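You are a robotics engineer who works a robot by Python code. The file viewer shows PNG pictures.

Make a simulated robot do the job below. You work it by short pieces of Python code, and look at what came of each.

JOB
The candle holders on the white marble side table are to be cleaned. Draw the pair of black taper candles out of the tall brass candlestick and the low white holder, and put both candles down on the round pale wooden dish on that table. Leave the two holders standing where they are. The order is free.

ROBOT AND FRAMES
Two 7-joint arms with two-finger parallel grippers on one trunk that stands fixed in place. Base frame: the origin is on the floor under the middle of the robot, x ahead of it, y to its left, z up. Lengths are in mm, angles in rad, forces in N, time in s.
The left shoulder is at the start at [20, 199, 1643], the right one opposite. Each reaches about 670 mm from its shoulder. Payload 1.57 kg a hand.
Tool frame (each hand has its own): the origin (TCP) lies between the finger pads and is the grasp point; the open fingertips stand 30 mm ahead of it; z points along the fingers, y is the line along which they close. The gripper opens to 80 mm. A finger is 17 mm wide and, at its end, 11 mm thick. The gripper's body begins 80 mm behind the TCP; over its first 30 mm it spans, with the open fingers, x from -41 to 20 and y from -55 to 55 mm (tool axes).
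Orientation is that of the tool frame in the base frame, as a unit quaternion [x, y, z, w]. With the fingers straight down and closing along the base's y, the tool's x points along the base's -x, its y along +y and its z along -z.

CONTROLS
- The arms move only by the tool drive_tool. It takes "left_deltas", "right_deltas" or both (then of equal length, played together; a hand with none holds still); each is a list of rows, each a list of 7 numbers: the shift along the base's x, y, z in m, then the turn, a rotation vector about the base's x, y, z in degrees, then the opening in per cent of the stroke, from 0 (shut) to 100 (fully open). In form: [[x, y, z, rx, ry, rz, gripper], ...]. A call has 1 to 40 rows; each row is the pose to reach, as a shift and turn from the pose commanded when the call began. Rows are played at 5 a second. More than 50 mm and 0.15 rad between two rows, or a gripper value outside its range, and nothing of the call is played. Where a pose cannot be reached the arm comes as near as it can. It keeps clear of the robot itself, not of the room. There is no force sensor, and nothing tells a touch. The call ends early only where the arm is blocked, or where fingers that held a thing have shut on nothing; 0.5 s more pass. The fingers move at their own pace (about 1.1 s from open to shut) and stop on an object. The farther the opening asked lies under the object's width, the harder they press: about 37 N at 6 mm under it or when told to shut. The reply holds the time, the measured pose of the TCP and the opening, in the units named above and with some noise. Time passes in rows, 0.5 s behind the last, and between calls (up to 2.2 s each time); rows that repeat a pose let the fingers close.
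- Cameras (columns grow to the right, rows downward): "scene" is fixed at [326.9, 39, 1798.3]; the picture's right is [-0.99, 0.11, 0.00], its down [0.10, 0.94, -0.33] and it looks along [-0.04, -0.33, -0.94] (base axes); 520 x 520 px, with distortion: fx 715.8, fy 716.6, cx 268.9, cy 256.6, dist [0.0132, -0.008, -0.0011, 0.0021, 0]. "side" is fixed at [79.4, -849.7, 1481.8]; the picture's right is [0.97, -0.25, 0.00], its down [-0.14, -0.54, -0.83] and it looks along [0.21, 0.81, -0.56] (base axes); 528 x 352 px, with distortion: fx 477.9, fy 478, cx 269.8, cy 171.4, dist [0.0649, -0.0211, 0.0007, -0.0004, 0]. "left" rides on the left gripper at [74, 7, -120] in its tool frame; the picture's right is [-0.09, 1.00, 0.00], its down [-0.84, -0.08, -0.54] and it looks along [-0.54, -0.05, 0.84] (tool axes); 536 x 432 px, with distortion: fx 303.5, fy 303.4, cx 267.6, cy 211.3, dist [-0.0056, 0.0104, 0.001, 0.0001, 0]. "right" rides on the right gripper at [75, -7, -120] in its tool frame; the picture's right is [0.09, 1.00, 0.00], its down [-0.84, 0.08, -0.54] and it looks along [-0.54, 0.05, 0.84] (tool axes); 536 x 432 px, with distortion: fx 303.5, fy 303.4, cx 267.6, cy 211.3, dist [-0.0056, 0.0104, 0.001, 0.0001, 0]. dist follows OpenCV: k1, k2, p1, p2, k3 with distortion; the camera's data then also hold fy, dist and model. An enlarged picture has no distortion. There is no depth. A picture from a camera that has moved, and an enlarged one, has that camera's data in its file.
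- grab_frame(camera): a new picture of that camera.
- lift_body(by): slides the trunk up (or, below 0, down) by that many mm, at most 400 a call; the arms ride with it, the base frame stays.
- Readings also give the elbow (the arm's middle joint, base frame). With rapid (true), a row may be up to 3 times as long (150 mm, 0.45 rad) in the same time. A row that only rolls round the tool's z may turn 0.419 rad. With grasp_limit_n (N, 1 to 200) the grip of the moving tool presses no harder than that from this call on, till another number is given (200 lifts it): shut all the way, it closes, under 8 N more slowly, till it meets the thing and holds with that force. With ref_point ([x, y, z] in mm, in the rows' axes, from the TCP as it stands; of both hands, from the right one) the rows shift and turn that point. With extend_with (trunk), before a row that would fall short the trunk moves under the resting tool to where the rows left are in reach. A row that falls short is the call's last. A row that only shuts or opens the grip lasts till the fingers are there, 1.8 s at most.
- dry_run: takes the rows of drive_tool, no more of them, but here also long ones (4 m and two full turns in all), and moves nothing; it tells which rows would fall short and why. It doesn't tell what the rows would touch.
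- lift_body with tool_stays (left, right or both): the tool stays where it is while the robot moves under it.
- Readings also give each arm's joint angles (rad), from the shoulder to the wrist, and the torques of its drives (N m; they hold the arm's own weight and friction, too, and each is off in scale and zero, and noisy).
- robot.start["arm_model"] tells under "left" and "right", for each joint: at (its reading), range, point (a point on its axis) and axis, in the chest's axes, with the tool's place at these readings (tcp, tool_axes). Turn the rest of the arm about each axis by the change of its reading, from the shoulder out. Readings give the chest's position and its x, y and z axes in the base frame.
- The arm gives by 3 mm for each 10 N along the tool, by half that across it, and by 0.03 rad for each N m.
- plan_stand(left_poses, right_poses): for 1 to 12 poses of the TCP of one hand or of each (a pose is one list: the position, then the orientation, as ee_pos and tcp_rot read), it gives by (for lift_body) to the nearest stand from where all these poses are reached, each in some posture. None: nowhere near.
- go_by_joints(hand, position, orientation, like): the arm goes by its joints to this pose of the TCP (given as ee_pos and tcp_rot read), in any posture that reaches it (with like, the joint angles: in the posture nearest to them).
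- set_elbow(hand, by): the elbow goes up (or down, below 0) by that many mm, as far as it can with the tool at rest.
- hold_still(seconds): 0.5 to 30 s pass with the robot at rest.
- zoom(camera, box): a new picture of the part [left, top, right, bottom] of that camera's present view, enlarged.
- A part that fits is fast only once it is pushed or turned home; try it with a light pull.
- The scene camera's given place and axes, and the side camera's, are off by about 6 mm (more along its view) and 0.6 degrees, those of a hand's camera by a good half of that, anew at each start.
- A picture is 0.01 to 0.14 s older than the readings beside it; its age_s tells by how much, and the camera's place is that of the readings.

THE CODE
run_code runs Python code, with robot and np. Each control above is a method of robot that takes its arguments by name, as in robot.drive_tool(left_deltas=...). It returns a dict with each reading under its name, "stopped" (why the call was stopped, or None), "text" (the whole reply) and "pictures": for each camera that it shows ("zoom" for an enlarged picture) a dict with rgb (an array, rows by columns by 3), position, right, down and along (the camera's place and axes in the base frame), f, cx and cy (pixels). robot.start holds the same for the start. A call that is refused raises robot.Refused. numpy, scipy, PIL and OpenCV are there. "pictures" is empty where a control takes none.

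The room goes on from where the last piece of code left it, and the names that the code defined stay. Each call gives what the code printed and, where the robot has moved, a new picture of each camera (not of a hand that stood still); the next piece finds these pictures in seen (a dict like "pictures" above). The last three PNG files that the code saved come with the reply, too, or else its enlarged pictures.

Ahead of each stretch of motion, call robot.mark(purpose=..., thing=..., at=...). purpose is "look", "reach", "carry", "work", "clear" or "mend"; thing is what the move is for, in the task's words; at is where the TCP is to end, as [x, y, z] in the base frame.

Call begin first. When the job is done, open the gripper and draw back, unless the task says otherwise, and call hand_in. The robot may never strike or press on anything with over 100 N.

Request:
begin()

```text
The code runs in /workdir/runs/start0.
t: 0.0
left_ee_pos: [242.4, -2.5, 1281.6]
left_tcp_rot: [0.0, 1.0, 0.0, -0.001]
left_gripper_width: 80.1
left_joint angles: [0.286, -0.093, -0.817, 1.751, 0.161, -2.009, 0.88]
left_joint torques: [4.4, -3.22, 0.73, 2.82, 0.01, 0.03, -0.02]
left_elbow: [106.6, 158.2, 1421.4]
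right_ee_pos: [230.7, -262.7, 1236.4]
right_tcp_rot: [-0.001, 1.0, 0.0, 0.0]
right_gripper_width: 79.9
right_joint angles: [-0.086, 0.737, -0.314, 1.988, 0.656, -1.607, 0.501]
right_joint torques: [3.44, 3.5, 2.3, 2.79, 0.0, -0.07, -0.02]
right_elbow: [27.6, -354.0, 1459.4]
trunk travel left (down, up): [-1018.0, 222.0]
chest position: [1.1, -0.0, 1643.1]
chest axes: [[1.0, 0.0, 0.0], [0.0, 1.0, 0.0], [0.0, 0.0, 1.0]]
at 0 s; pictures: scene, right, left, side
```

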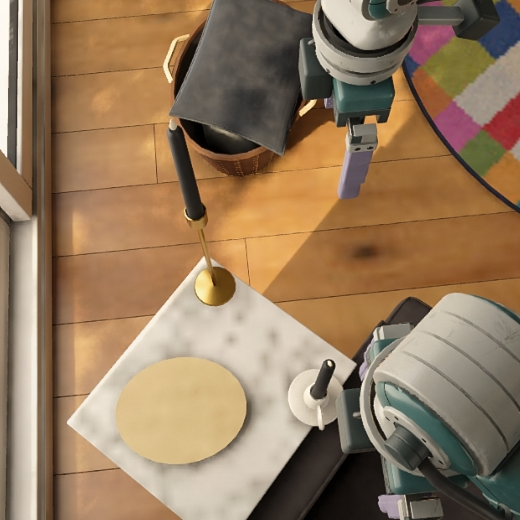

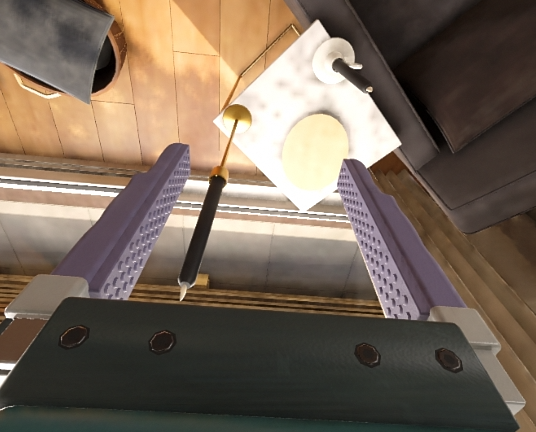

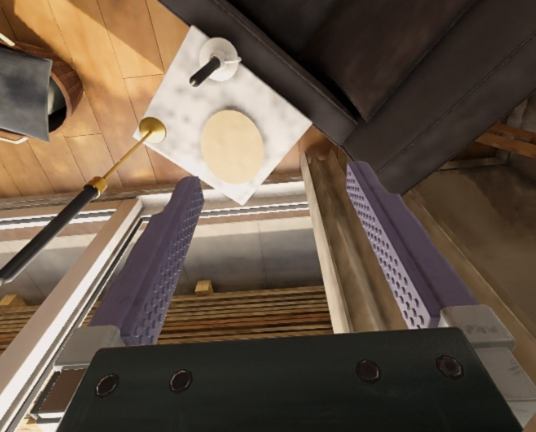

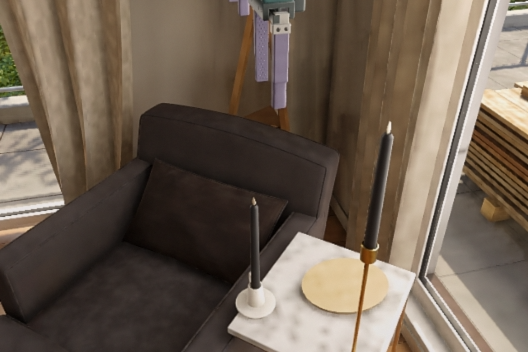

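```python
import numpy as np, cv2
from PIL import Image
S=robot.start
print(S.keys())
for k,p in S['pictures'].items():
    print(k,{a:(b if a!='rgb' else b.shape) for a,b in p.items()})
print(S['arm_model'])
z1=robot.zoom(camera='side',box=[200,100,450,350])
z2=robot.zoom(camera='scene',box=[50,230,370,520])
z3=robot.zoom(camera='scene',box=[100,100,320,320])
for z in (z1,z2,z3):
    print({a:(b if a!='rgb' else b.shape) for a,b in z['pictures']['zoom'].items()})
```

```text
dict_keys(['stopped', 'text', 't', 'left_ee_pos', 'left_tcp_rot', 'left_gripper_width', 'left_joint angles', 'left_joint torques', 'left_elbow', 'right_ee_pos', 'right_tcp_rot', 'right_gripper_width', 'right_joint angles', 'right_joint torques', 'right_elbow', 'trunk travel left (down, up)', 'chest position', 'chest axes', 'pictures', 'arm_model'])
scene {'position': array([ 326.9,   39. , 1798.3]), 'right': array([-0.9942,  0.1079,  0.    ]), 'down': array([ 0.1019,  0.9383, -0.3306]), 'along': array([-0.0357, -0.3286, -0.9438]), 'f': 715.8, 'cx': 268.9, 'cy': 256.6, 'fy': 716.6, 'dist': array([ 0.0132, -0.008 , -0.0011,  0.0021,  0.    ]), 'model': 'radial', 'age_s': 0.081, 'rgb': (520, 520, 3)}
right {'position': array([ 156.4, -267.2, 1355.2]), 'right': array([-9.340e-02,  9.957e-01, -6.000e-04]), 'down': array([0.8372, 0.0788, 0.5412]), 'along': array([ 0.5389,  0.05  , -0.8409]), 'f': 303.5, 'cx': 267.6, 'cy': 211.3, 'fy': 303.4, 'dist': array([-0.0056,  0.0104,  0.001 ,  0.0001,  0.    ]), 'model': 'radial', 'age_s': 0.078, 'rgb': (432, 536, 3)}
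left {'position': array([ 168.1,    5.7, 1402.7]), 'right': array([ 9.450e-02,  9.956e-01, -1.000e-04]), 'down': array([ 0.8363, -0.0792,  0.5425]), 'along': array([ 0.5401, -0.0513, -0.8401]), 'f': 303.5, 'cx': 267.6, 'cy': 211.3, 'fy': 303.4, 'dist': array([-0.0056,  0.0104,  0.001 ,  0.0001,  0.    ]), 'model': 'radial', 'age_s': 0.077, 'rgb': (432, 536, 3)}
side {'position': array([  79.4, -849.7, 1481.8]), 'right': array([ 0.9678, -0.2517,  0.    ]), 'down': array([-0.1397, -0.5372, -0.8318]), 'along': array([ 0.2093,  0.805 , -0.5551]), 'f': 477.9, 'cx': 269.8, 'cy': 171.4, 'fy': 478.0, 'dist': array([ 0.0649, -0.0211,  0.0007, -0.0004,  0.    ]), 'model': 'radial', 'age_s': 0.095, 'rgb': (352, 528, 3)}
{'left': {'at': [0.28588, -0.0925, -0.81664, 1.75091, 0.16057, -2.00957, 0.87947], 'range': [[-1.15192, 2.96706], [-0.40143, 2.56563], [-2.56563, 2.56563], [0.03491, 2.51327], [-2.86234, 2.86234], [-2.00713, 2.00713], [-3.00197, 3.00197]], 'point': [[20.0, 137.8, 0.0], [20.0, 198.9, 0.0], [40.2, 192.3, -68.6], [103.9, 157.8, -221.8], [154.9, 102.7, -215.1], [241.6, -2.0, -151.4], [241.6, -2.0, -206.4]], 'axis': [[0.0, -1.0, 0.0], [0.9594, 0.0, 0.2821], [-0.2809, 0.0924, 0.9553], [-0.7171, -0.6817, -0.1449], [-0.5772, 0.6974, -0.4248], [-0.7704, -0.6376, -0.0001], [-0.0001, -0.0001, 1.0]], 'slides': [False, False, False, False, False, False, False], 'tcp': [241.6, -2.0, -361.4], 'tool_axes': [[-1.0, 0.0, -0.0001], [0.0, 1.0, 0.0001], [0.0001, 0.0001, -1.0]]}, 'right': {'at': [-0.08535, 0.73618, -0.31346, 1.9881, 0.65607, -1.6078, 0.50108], 'range': [[-1.15192, 2.96706], [-0.40143, 2.56563], [-2.56563, 2.56563], [0.03491, 2.51327], [-2.86234, 2.86234], [-2.00713, 2.00713], [-3.00197, 3.00197]], 'point': [[20.0, -137.8, 0.0], [20.0, -198.9, 0.0], [15.5, -247.1, -53.0],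 [29.3, -353.6, -184.1], [99.5, -333.2, -202.3], [231.1, -261.0, -196.8], [231.1, -261.1, -251.8]], 'axis': [[0.0, -1.0, 0.0], [-0.9964, 0.0, 0.0852], [-0.0631, -0.6714, -0.7384], [0.3616, -0.705, 0.6101], [0.876, 0.481, 0.0367], [0.4813, -0.8766, 0.0007], [0.0, -0.0007, -1.0]], 'slides': [False, False, False, False, False, False, False], 'tcp': [231.1, -261.2, -406.8], 'tool_axes': [[-1.0, -0.001, 0.0], [-0.001, 1.0, -0.0007], [0.0, -0.0007, -1.0]]}}
{'position': array([  79.4, -849.7, 1481.8]), 'right': array([ 0.9678, -0.2517,  0.    ]), 'down': array([-0.1397, -0.5372, -0.8318]), 'along': array([ 0.2093,  0.805 , -0.5551]), 'f': 682.2, 'cx': 186.2, 'cy': 101.6, 'age_s': 0.095, 'rgb': (354, 528, 3)}
{'position': array([ 326.9,   39. , 1798.3]), 'right': array([-0.9942,  0.1079,  0.    ]), 'down': array([ 0.1019,  0.9383, -0.3306]), 'along': array([-0.0357, -0.3286, -0.9438]), 'f': 1163.0, 'cx': 355.9, 'cy': 79.7, 'age_s': 0.081, 'rgb': (520, 520, 3)}
{'position': array([ 326.9,   39. , 1798.3]), 'right': array([-0.9942,  0.1079,  0.    ]), 'down': array([ 0.1019,  0.9383, -0.3306]), 'along': array([-0.0357, -0.3286, -0.9438]), 'f': 1691.0, 'cx': 399.2, 'cy': 369.5, 'age_s': 0.081, 'rgb': (520, 520, 3)}
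at 0 s; pictures: 002_zoom.png, 003_zoom.png, 004_zoom.png
```

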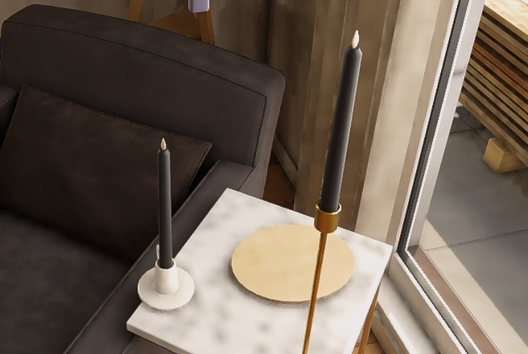

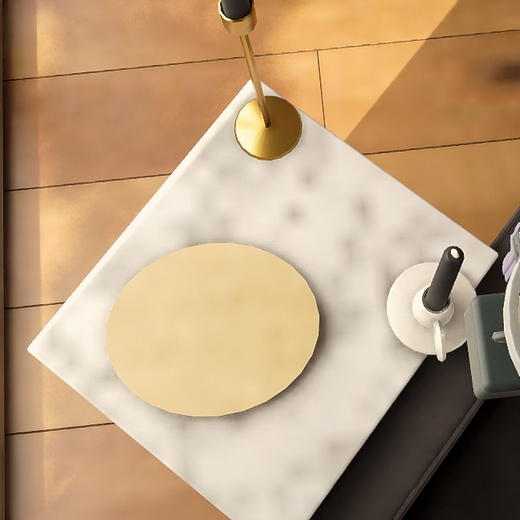

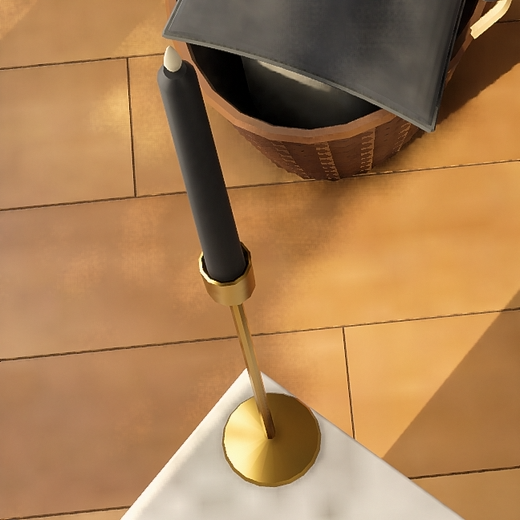

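```python
def ray(p,uv):
    u,v=uv
    if 'dist' in p and p['dist'] is not None:
        K=np.array([[p['f'],0,p['cx']],[0,p.get('fy',p['f']),p['cy']],[0,0,1.]])
        x,y=cv2.undistortPoints(np.array([[[u,v]]],float),K,np.array(p['dist'],float))[0,0]
    else:
        x=(u-p['cx'])/p['f'];y=(v-p['cy'])/p['f']
    d=x*np.array(p['right'])+y*np.array(p['down'])+np.array(p['along'])
    return np.array(p['position'],float),d/np.linalg.norm(d)
def tri(*obs):
    A=np.zeros((3,3));b=np.zeros(3);rs=[]
    for p,uv in obs:
        o,d=ray(p,uv);M=np.eye(3)-np.outer(d,d);A+=M;b+=M@o;rs.append((o,d))
    X=np.linalg.solve(A,b)
    return X.round(1),[round(float(np.linalg.norm(np.cross(X-o,d))),1) for o,d in rs]
def onz(p,uv,z):
    o,d=ray(p,uv);return (o+d*(z-o[2])/d[2]).round(1)
def proj(p,X):
    X=np.atleast_2d(np.array(X,float))-p['position']
    R=np.array([p['right'],p['down'],p['along']])
    c=X@R.T
    K=np.array([[p['f'],0,p['cx']],[0,p.get('fy',p['f']),p['cy']],[0,0,1.]])
    dist=np.array(p['dist'],float) if p.get('dist') is not None else np.zeros(5)
    return cv2.projectPoints(c,np.zeros(3),np.zeros(3),K,dist)[0][:,0]
def Z(cam,box): return robot.zoom(camera=cam,box=box)['pictures']['zoom']
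def show(p,name,scale=2,grid=50,marks=None):
    im=cv2.resize(np.ascontiguousarray(p['rgb']),None,fx=scale,fy=scale,interpolation=cv2.INTER_CUBIC)
    h,w=p['rgb'].shape[:2]
    if grid:
      for u in range(0,w,grid):
        cv2.line(im,(int((u+.5)*scale),0),(int((u+.5)*scale),8),(255,0,0),1);cv2.putText(im,str(u),(int(u*scale)+2,20),0,0.4,(255,0,0),1)
        for v in range(0,h,grid):
            cv2.drawMarker(im,(int((u+.5)*scale),int((v+.5)*scale)),(0,200,255),cv2.MARKER_CROSS,5,1)
      for v in range(0,h,grid):
        cv2.putText(im,str(v),(2,int(v*scale)+12),0,0.4,(255,0,0),1)
    if marks is not None:
        for m in marks:
            cv2.circle(im,(int(round((m[0]+.5)*scale-.5)),int(round((m[1]+.5)*scale-.5))),2,(0,255,0),-1)
    Image.fromarray(im).save(name)
P0=S['pictures']
A1=Z('side',[210,190,320,330]); A2=Z('side',[290,230,425,345]); A3=Z('side',[325,110,425,275])
show(A1,'a1.png');show(A2,'a2.png');show(A3,'a3.png')
```

```text
at 0 s; pictures: a1.png, a2.png, a3.png
```

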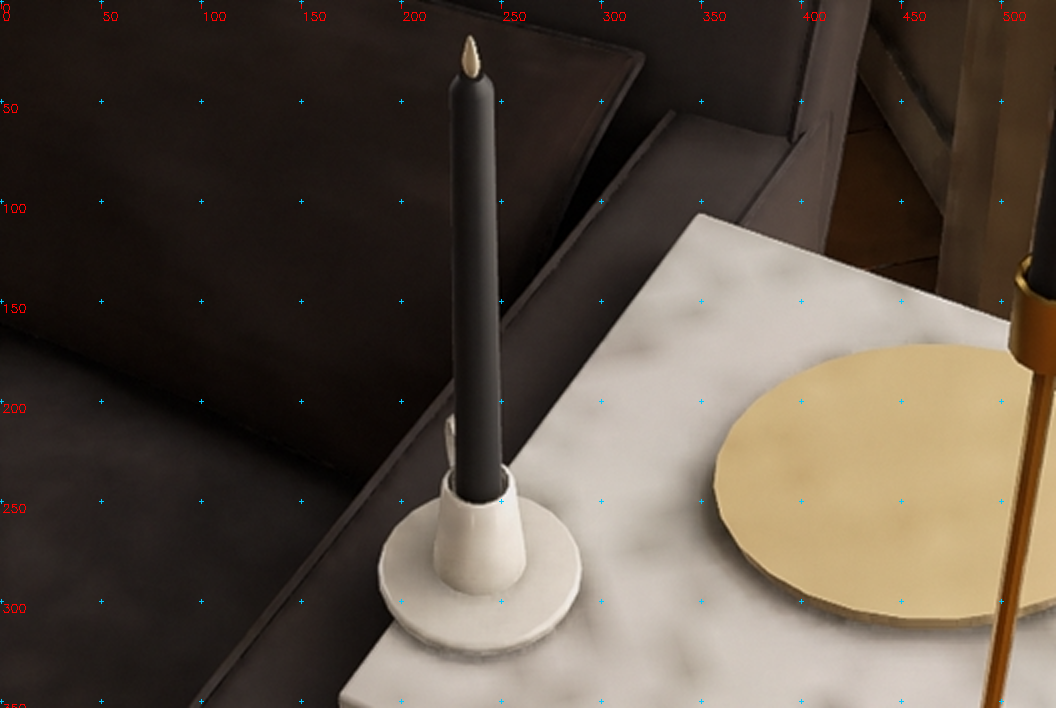

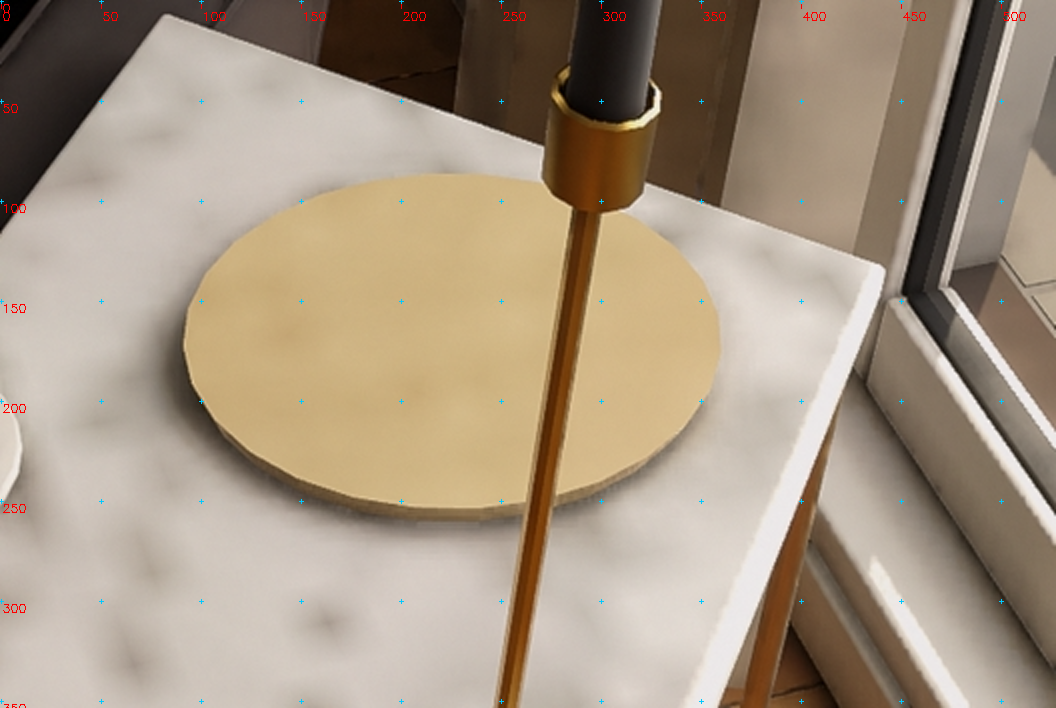

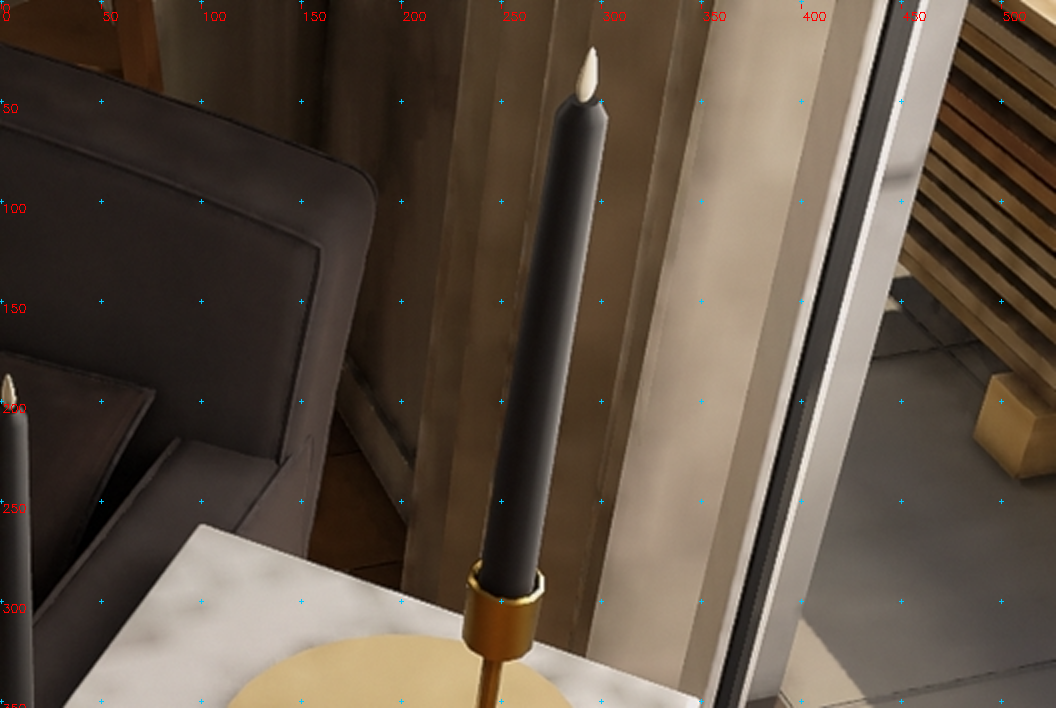

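```python
B1=Z('right',[200,10,420,220]); B2=Z('left',[120,15,325,215]); B3=Z('right',[130,90,330,310])
show(B1,'b1.png');show(B2,'b2.png');show(B3,'b3.png')
```

```text
at 0 s; pictures: b1.png, b2.png, b3.png
```

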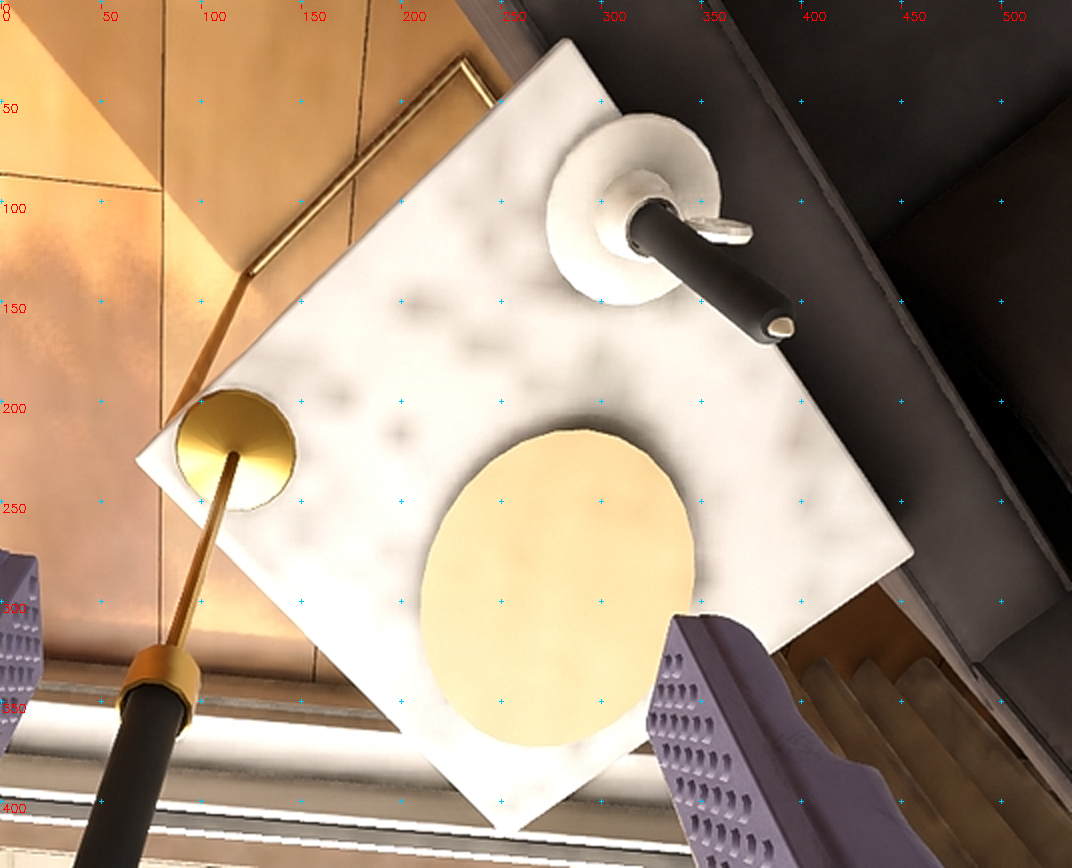

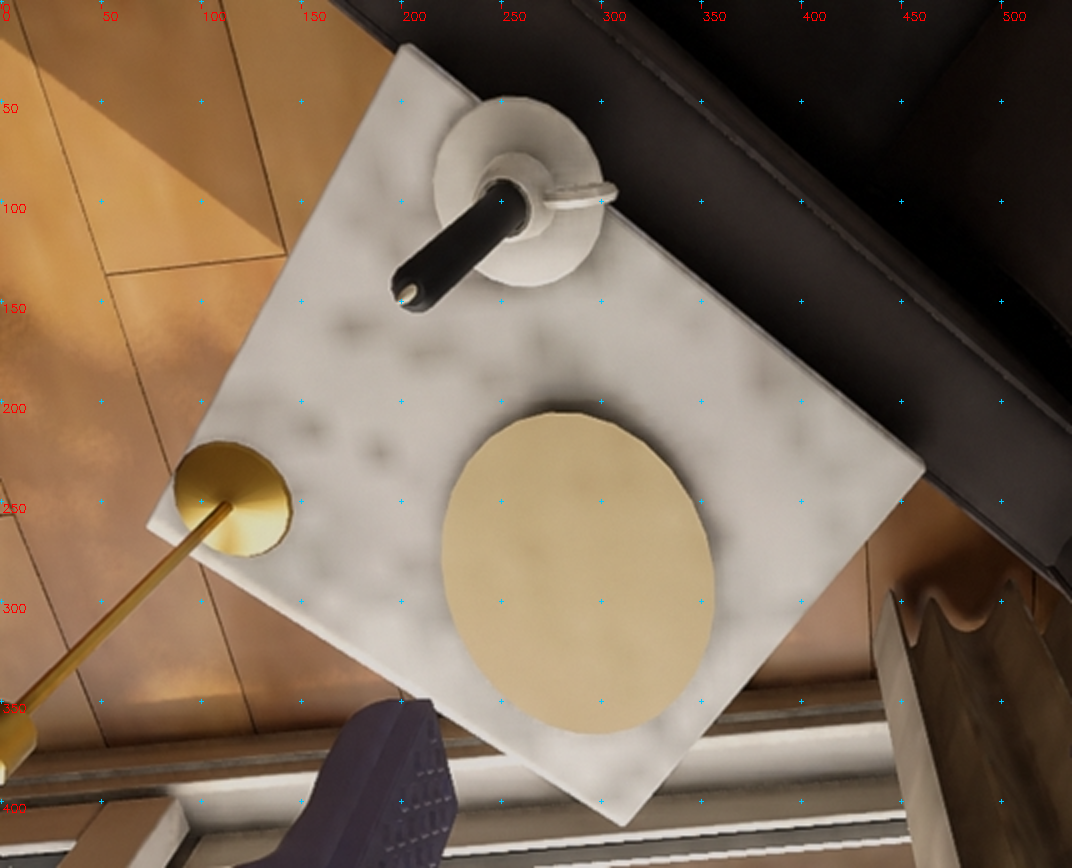

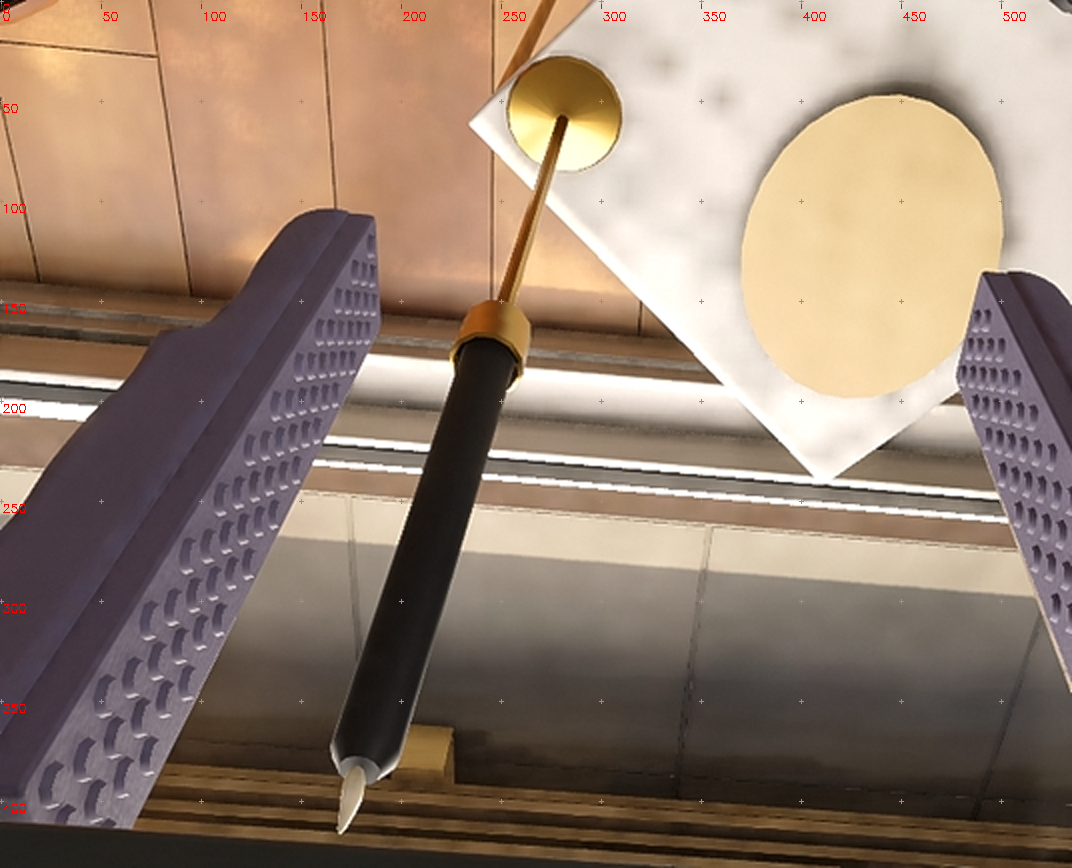

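```python
C1=Z('scene',[270,340,370,440]); C2=Z('scene',[140,105,270,235])
z2p=z2['pictures']['zoom'];z3p=z3['pictures']['zoom']
h=lambda u,v:((u-.5)/2,(v-.5)/2)
print('C1',tri((B1,h(568,38)),(B2,h(405,43)),(A1,h(340,695)),(z2p,(497,256))))
print('C2',tri((B1,h(136,459)),(B2,h(146,526)),(z2p,(252,81))))
print('C3',tri((B1,h(510,837)),(B2,h(625,826)),(A2,h(883,268)),(z2p,(27,349))))
print('C4',tri((B1,h(913,551)),(B2,h(925,467)),(A1,h(700,213))))
print('tall tip',tri((B3,h(341,833)),(A3,h(593,47)),(z3p,(169,46))))
print('tall top',tri((B3,h(357,768)),(A3,h(584,100)),(z3p,(173,68))))
print('tall socket',tri((B3,h(486,364)),(A3,h(506,582)),(z3p,(225,263))))
print('tall base',tri((B1,h(235,455)),(B2,h(229,503)),(z3p,(270,436))))
print('low tip',tri((B1,h(792,330)),(B2,h(398,298)),(A1,h(470,36)),(z2p,(456,250))))
print('low socket',tri((B1,h(655,228)),(B2,h(502,208)),(A1,h(478,482))))
show(C1,'a1.png');show(C2,'a2.png')
```

```text
C1 (array([ 160.7, -164.6,  617.3]), [9.5, 8.8, 2.2, 2.5])
C2 (array([ 394.3, -382.6,  608.7]), [9.8, 10.0, 3.0])
C3 (array([ 638. , -119.3,  613.4]), [10.4, 8.5, 1.3, 6.5])
C4 (array([405. ,  98.2, 613.8]), [9.9, 6.7, 3.2])
tall tip (array([ 382.3, -327.9, 1173.5]), [6.2, 3.4, 3.7])
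tall top (array([ 382.2, -328.4, 1154.3]), [6.5, 3.4, 4.1])
tall socket (array([ 380.4, -326.4,  945.8]), [6.6, 3.7, 3.5])
tall base (array([ 381.5, -323.3,  623.7]), [9.4, 10.0, 5.7])
low tip (array([ 234.4, -118.9,  922.9]), [8.3, 7.6, 2.5, 2.9])
low socket (array([ 234.7, -116.4,  678.1]), [9.2, 7.7, 1.5])
at 0 s; pictures: a1.png, a2.png
```

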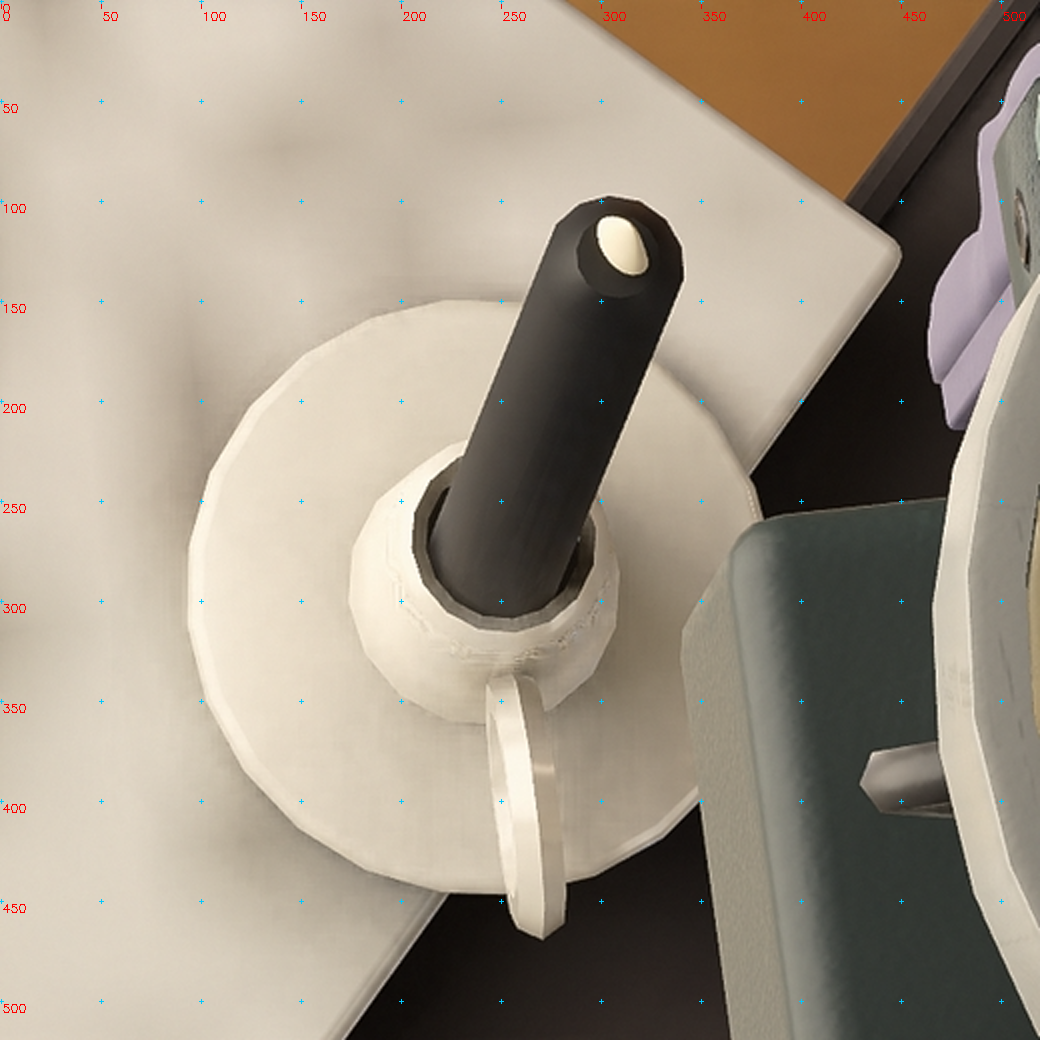

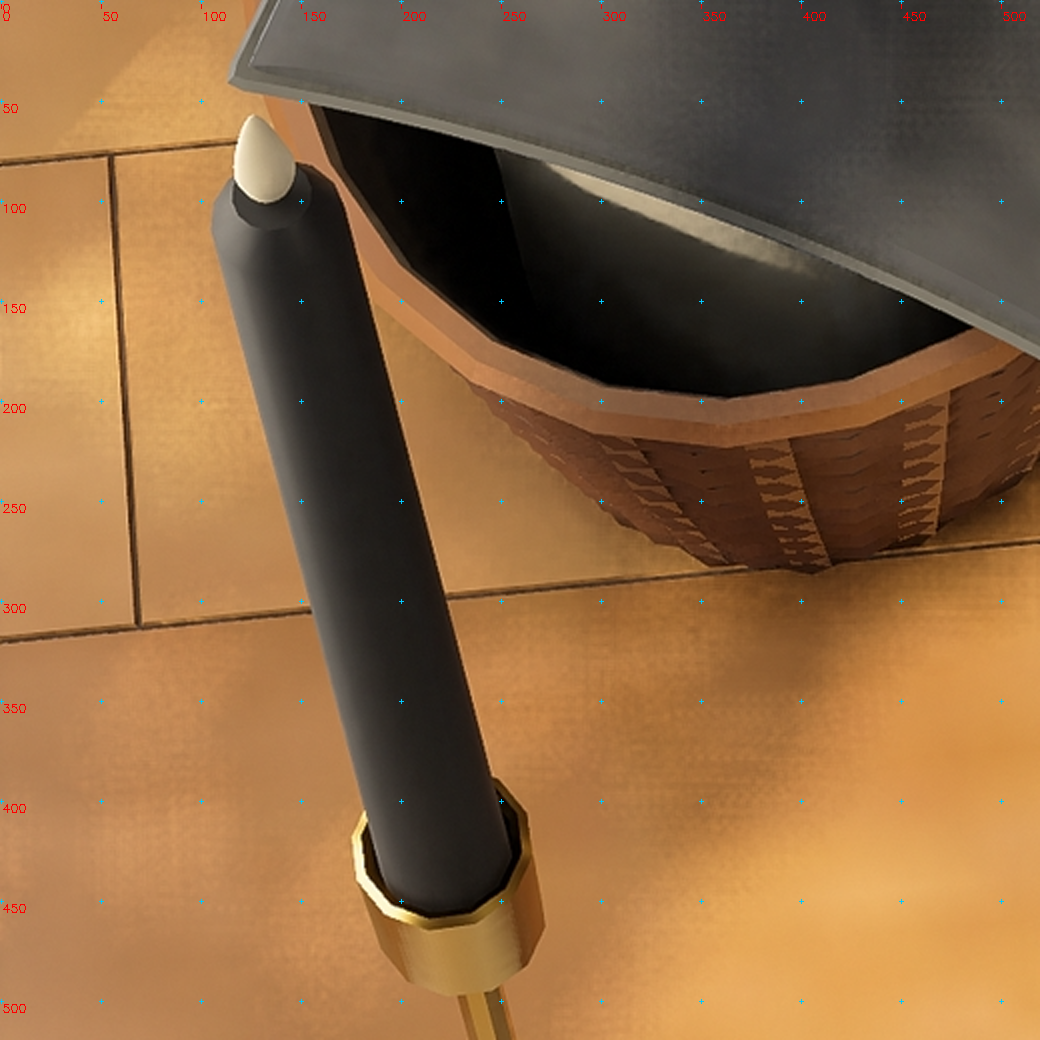

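```python
FR=Z('right',[130,120,400,330]); FL=Z('left',[140,140,420,350]); FS=Z('side',[225,0,325,120])
show(FR,'a1.png');show(FL,'a2.png');show(FS,'a3.png')
for p in (B1,B3,FR,B2,FL): print({a:b for a,b in p.items() if a!='rgb'})
```

```text
{'position': array([ 156.4, -267.2, 1355.2]), 'right': array([-9.340e-02,  9.957e-01, -6.000e-04]), 'down': array([0.8372, 0.0788, 0.5412]), 'along': array([ 0.5389,  0.05  , -0.8409]), 'f': 625.3, 'cx': 180.5, 'cy': 415.9, 'age_s': 0.078}
{'position': array([ 156.4, -267.2, 1355.2]), 'right': array([-9.340e-02,  9.957e-01, -6.000e-04]), 'down': array([0.8372, 0.0788, 0.5412]), 'along': array([ 0.5389,  0.05  , -0.8409]), 'f': 597.6, 'cx': 342.0, 'cy': 239.5, 'age_s': 0.078}
{'position': array([ 156.4, -267.2, 1355.2]), 'right': array([-9.340e-02,  9.957e-01, -6.000e-04]), 'down': array([0.8372, 0.0788, 0.5412]), 'along': array([ 0.5389,  0.05  , -0.8409]), 'f': 601.6, 'cx': 273.1, 'cy': 190.0, 'age_s': 0.078}
{'position': array([ 168.1,    5.7, 1402.7]), 'right': array([ 9.450e-02,  9.956e-01, -1.000e-04]), 'down': array([ 0.8363, -0.0792,  0.5425]), 'along': array([ 0.5401, -0.0513, -0.8401]), 'f': 656.8, 'cx': 365.7, 'cy': 425.8, 'age_s': 0.077}
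{'position': array([ 168.1,    5.7, 1402.7]), 'right': array([ 9.450e-02,  9.956e-01, -1.000e-04]), 'down': array([ 0.8363, -0.0792,  0.5425]), 'along': array([ 0.5401, -0.0513, -0.8401]), 'f': 580.3, 'cx': 244.2, 'cy': 152.6, 'age_s': 0.077}
at 0 s; pictures: a1.png, a2.png, a3.png
```

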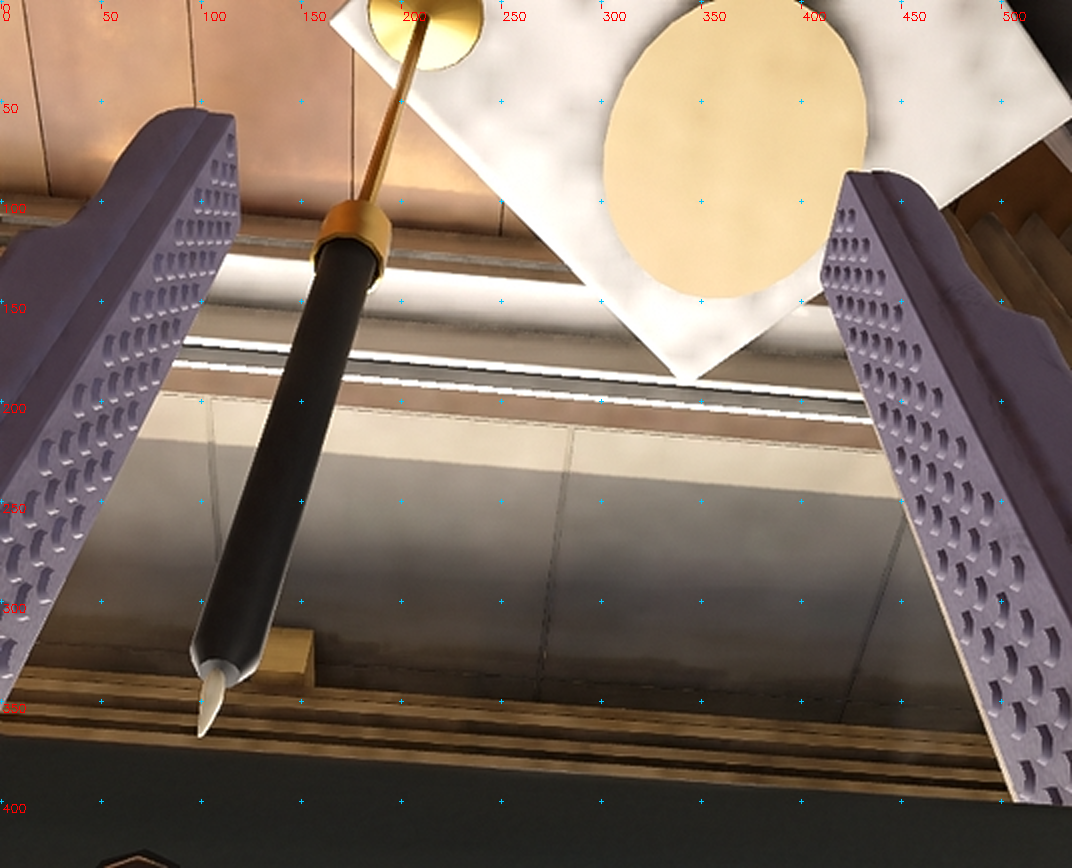

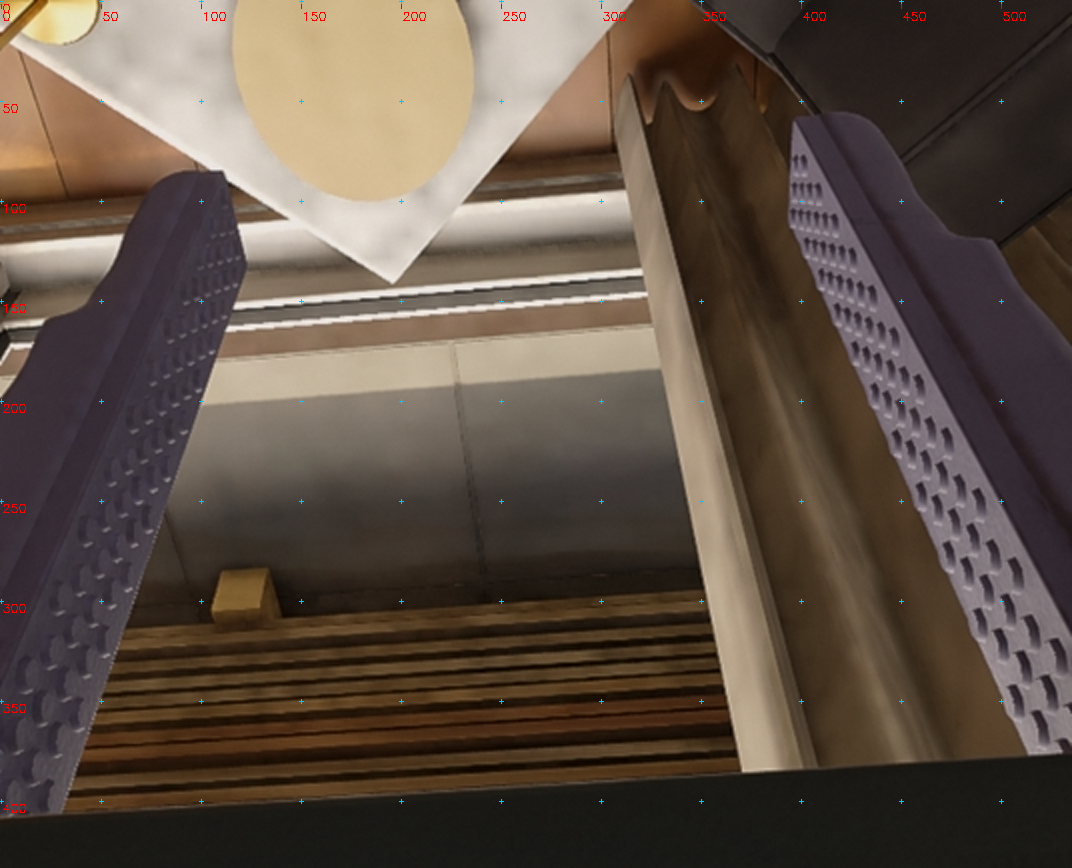

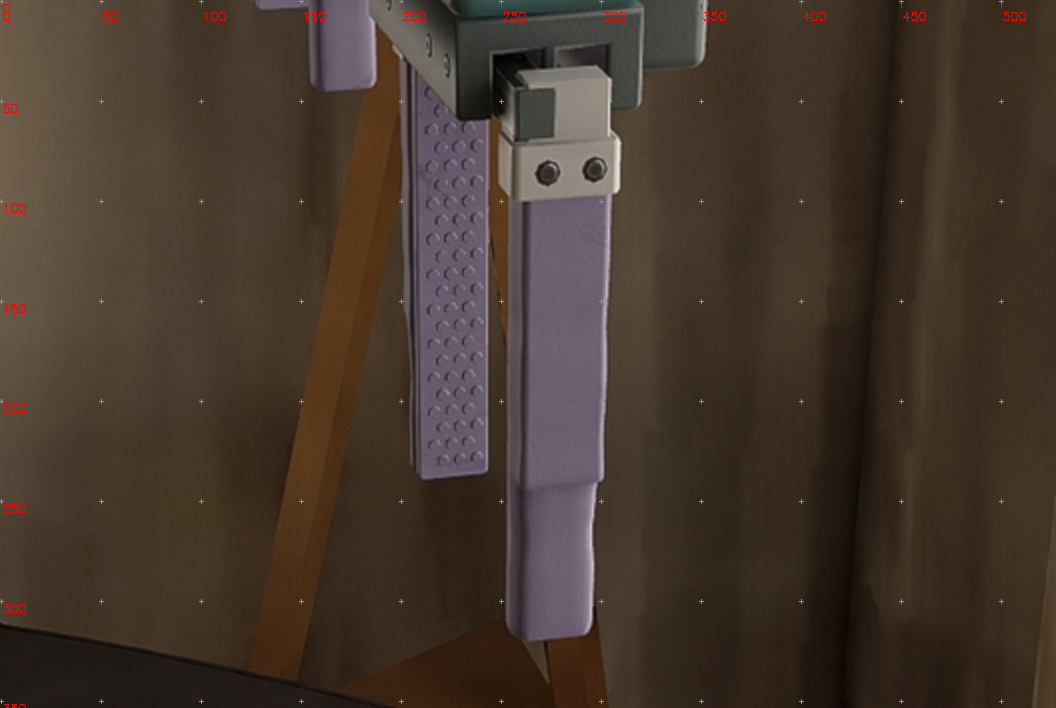

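```python
FC=Z('scene',[305,110,405,210]); GR=Z('right',[60,20,260,180]); GL=Z('left',[0,40,200,300])
show(FC,'a1.png');show(GR,'a2.png');show(GL,'a3.png')
```

```text
at 0 s; pictures: a1.png, a2.png, a3.png
```

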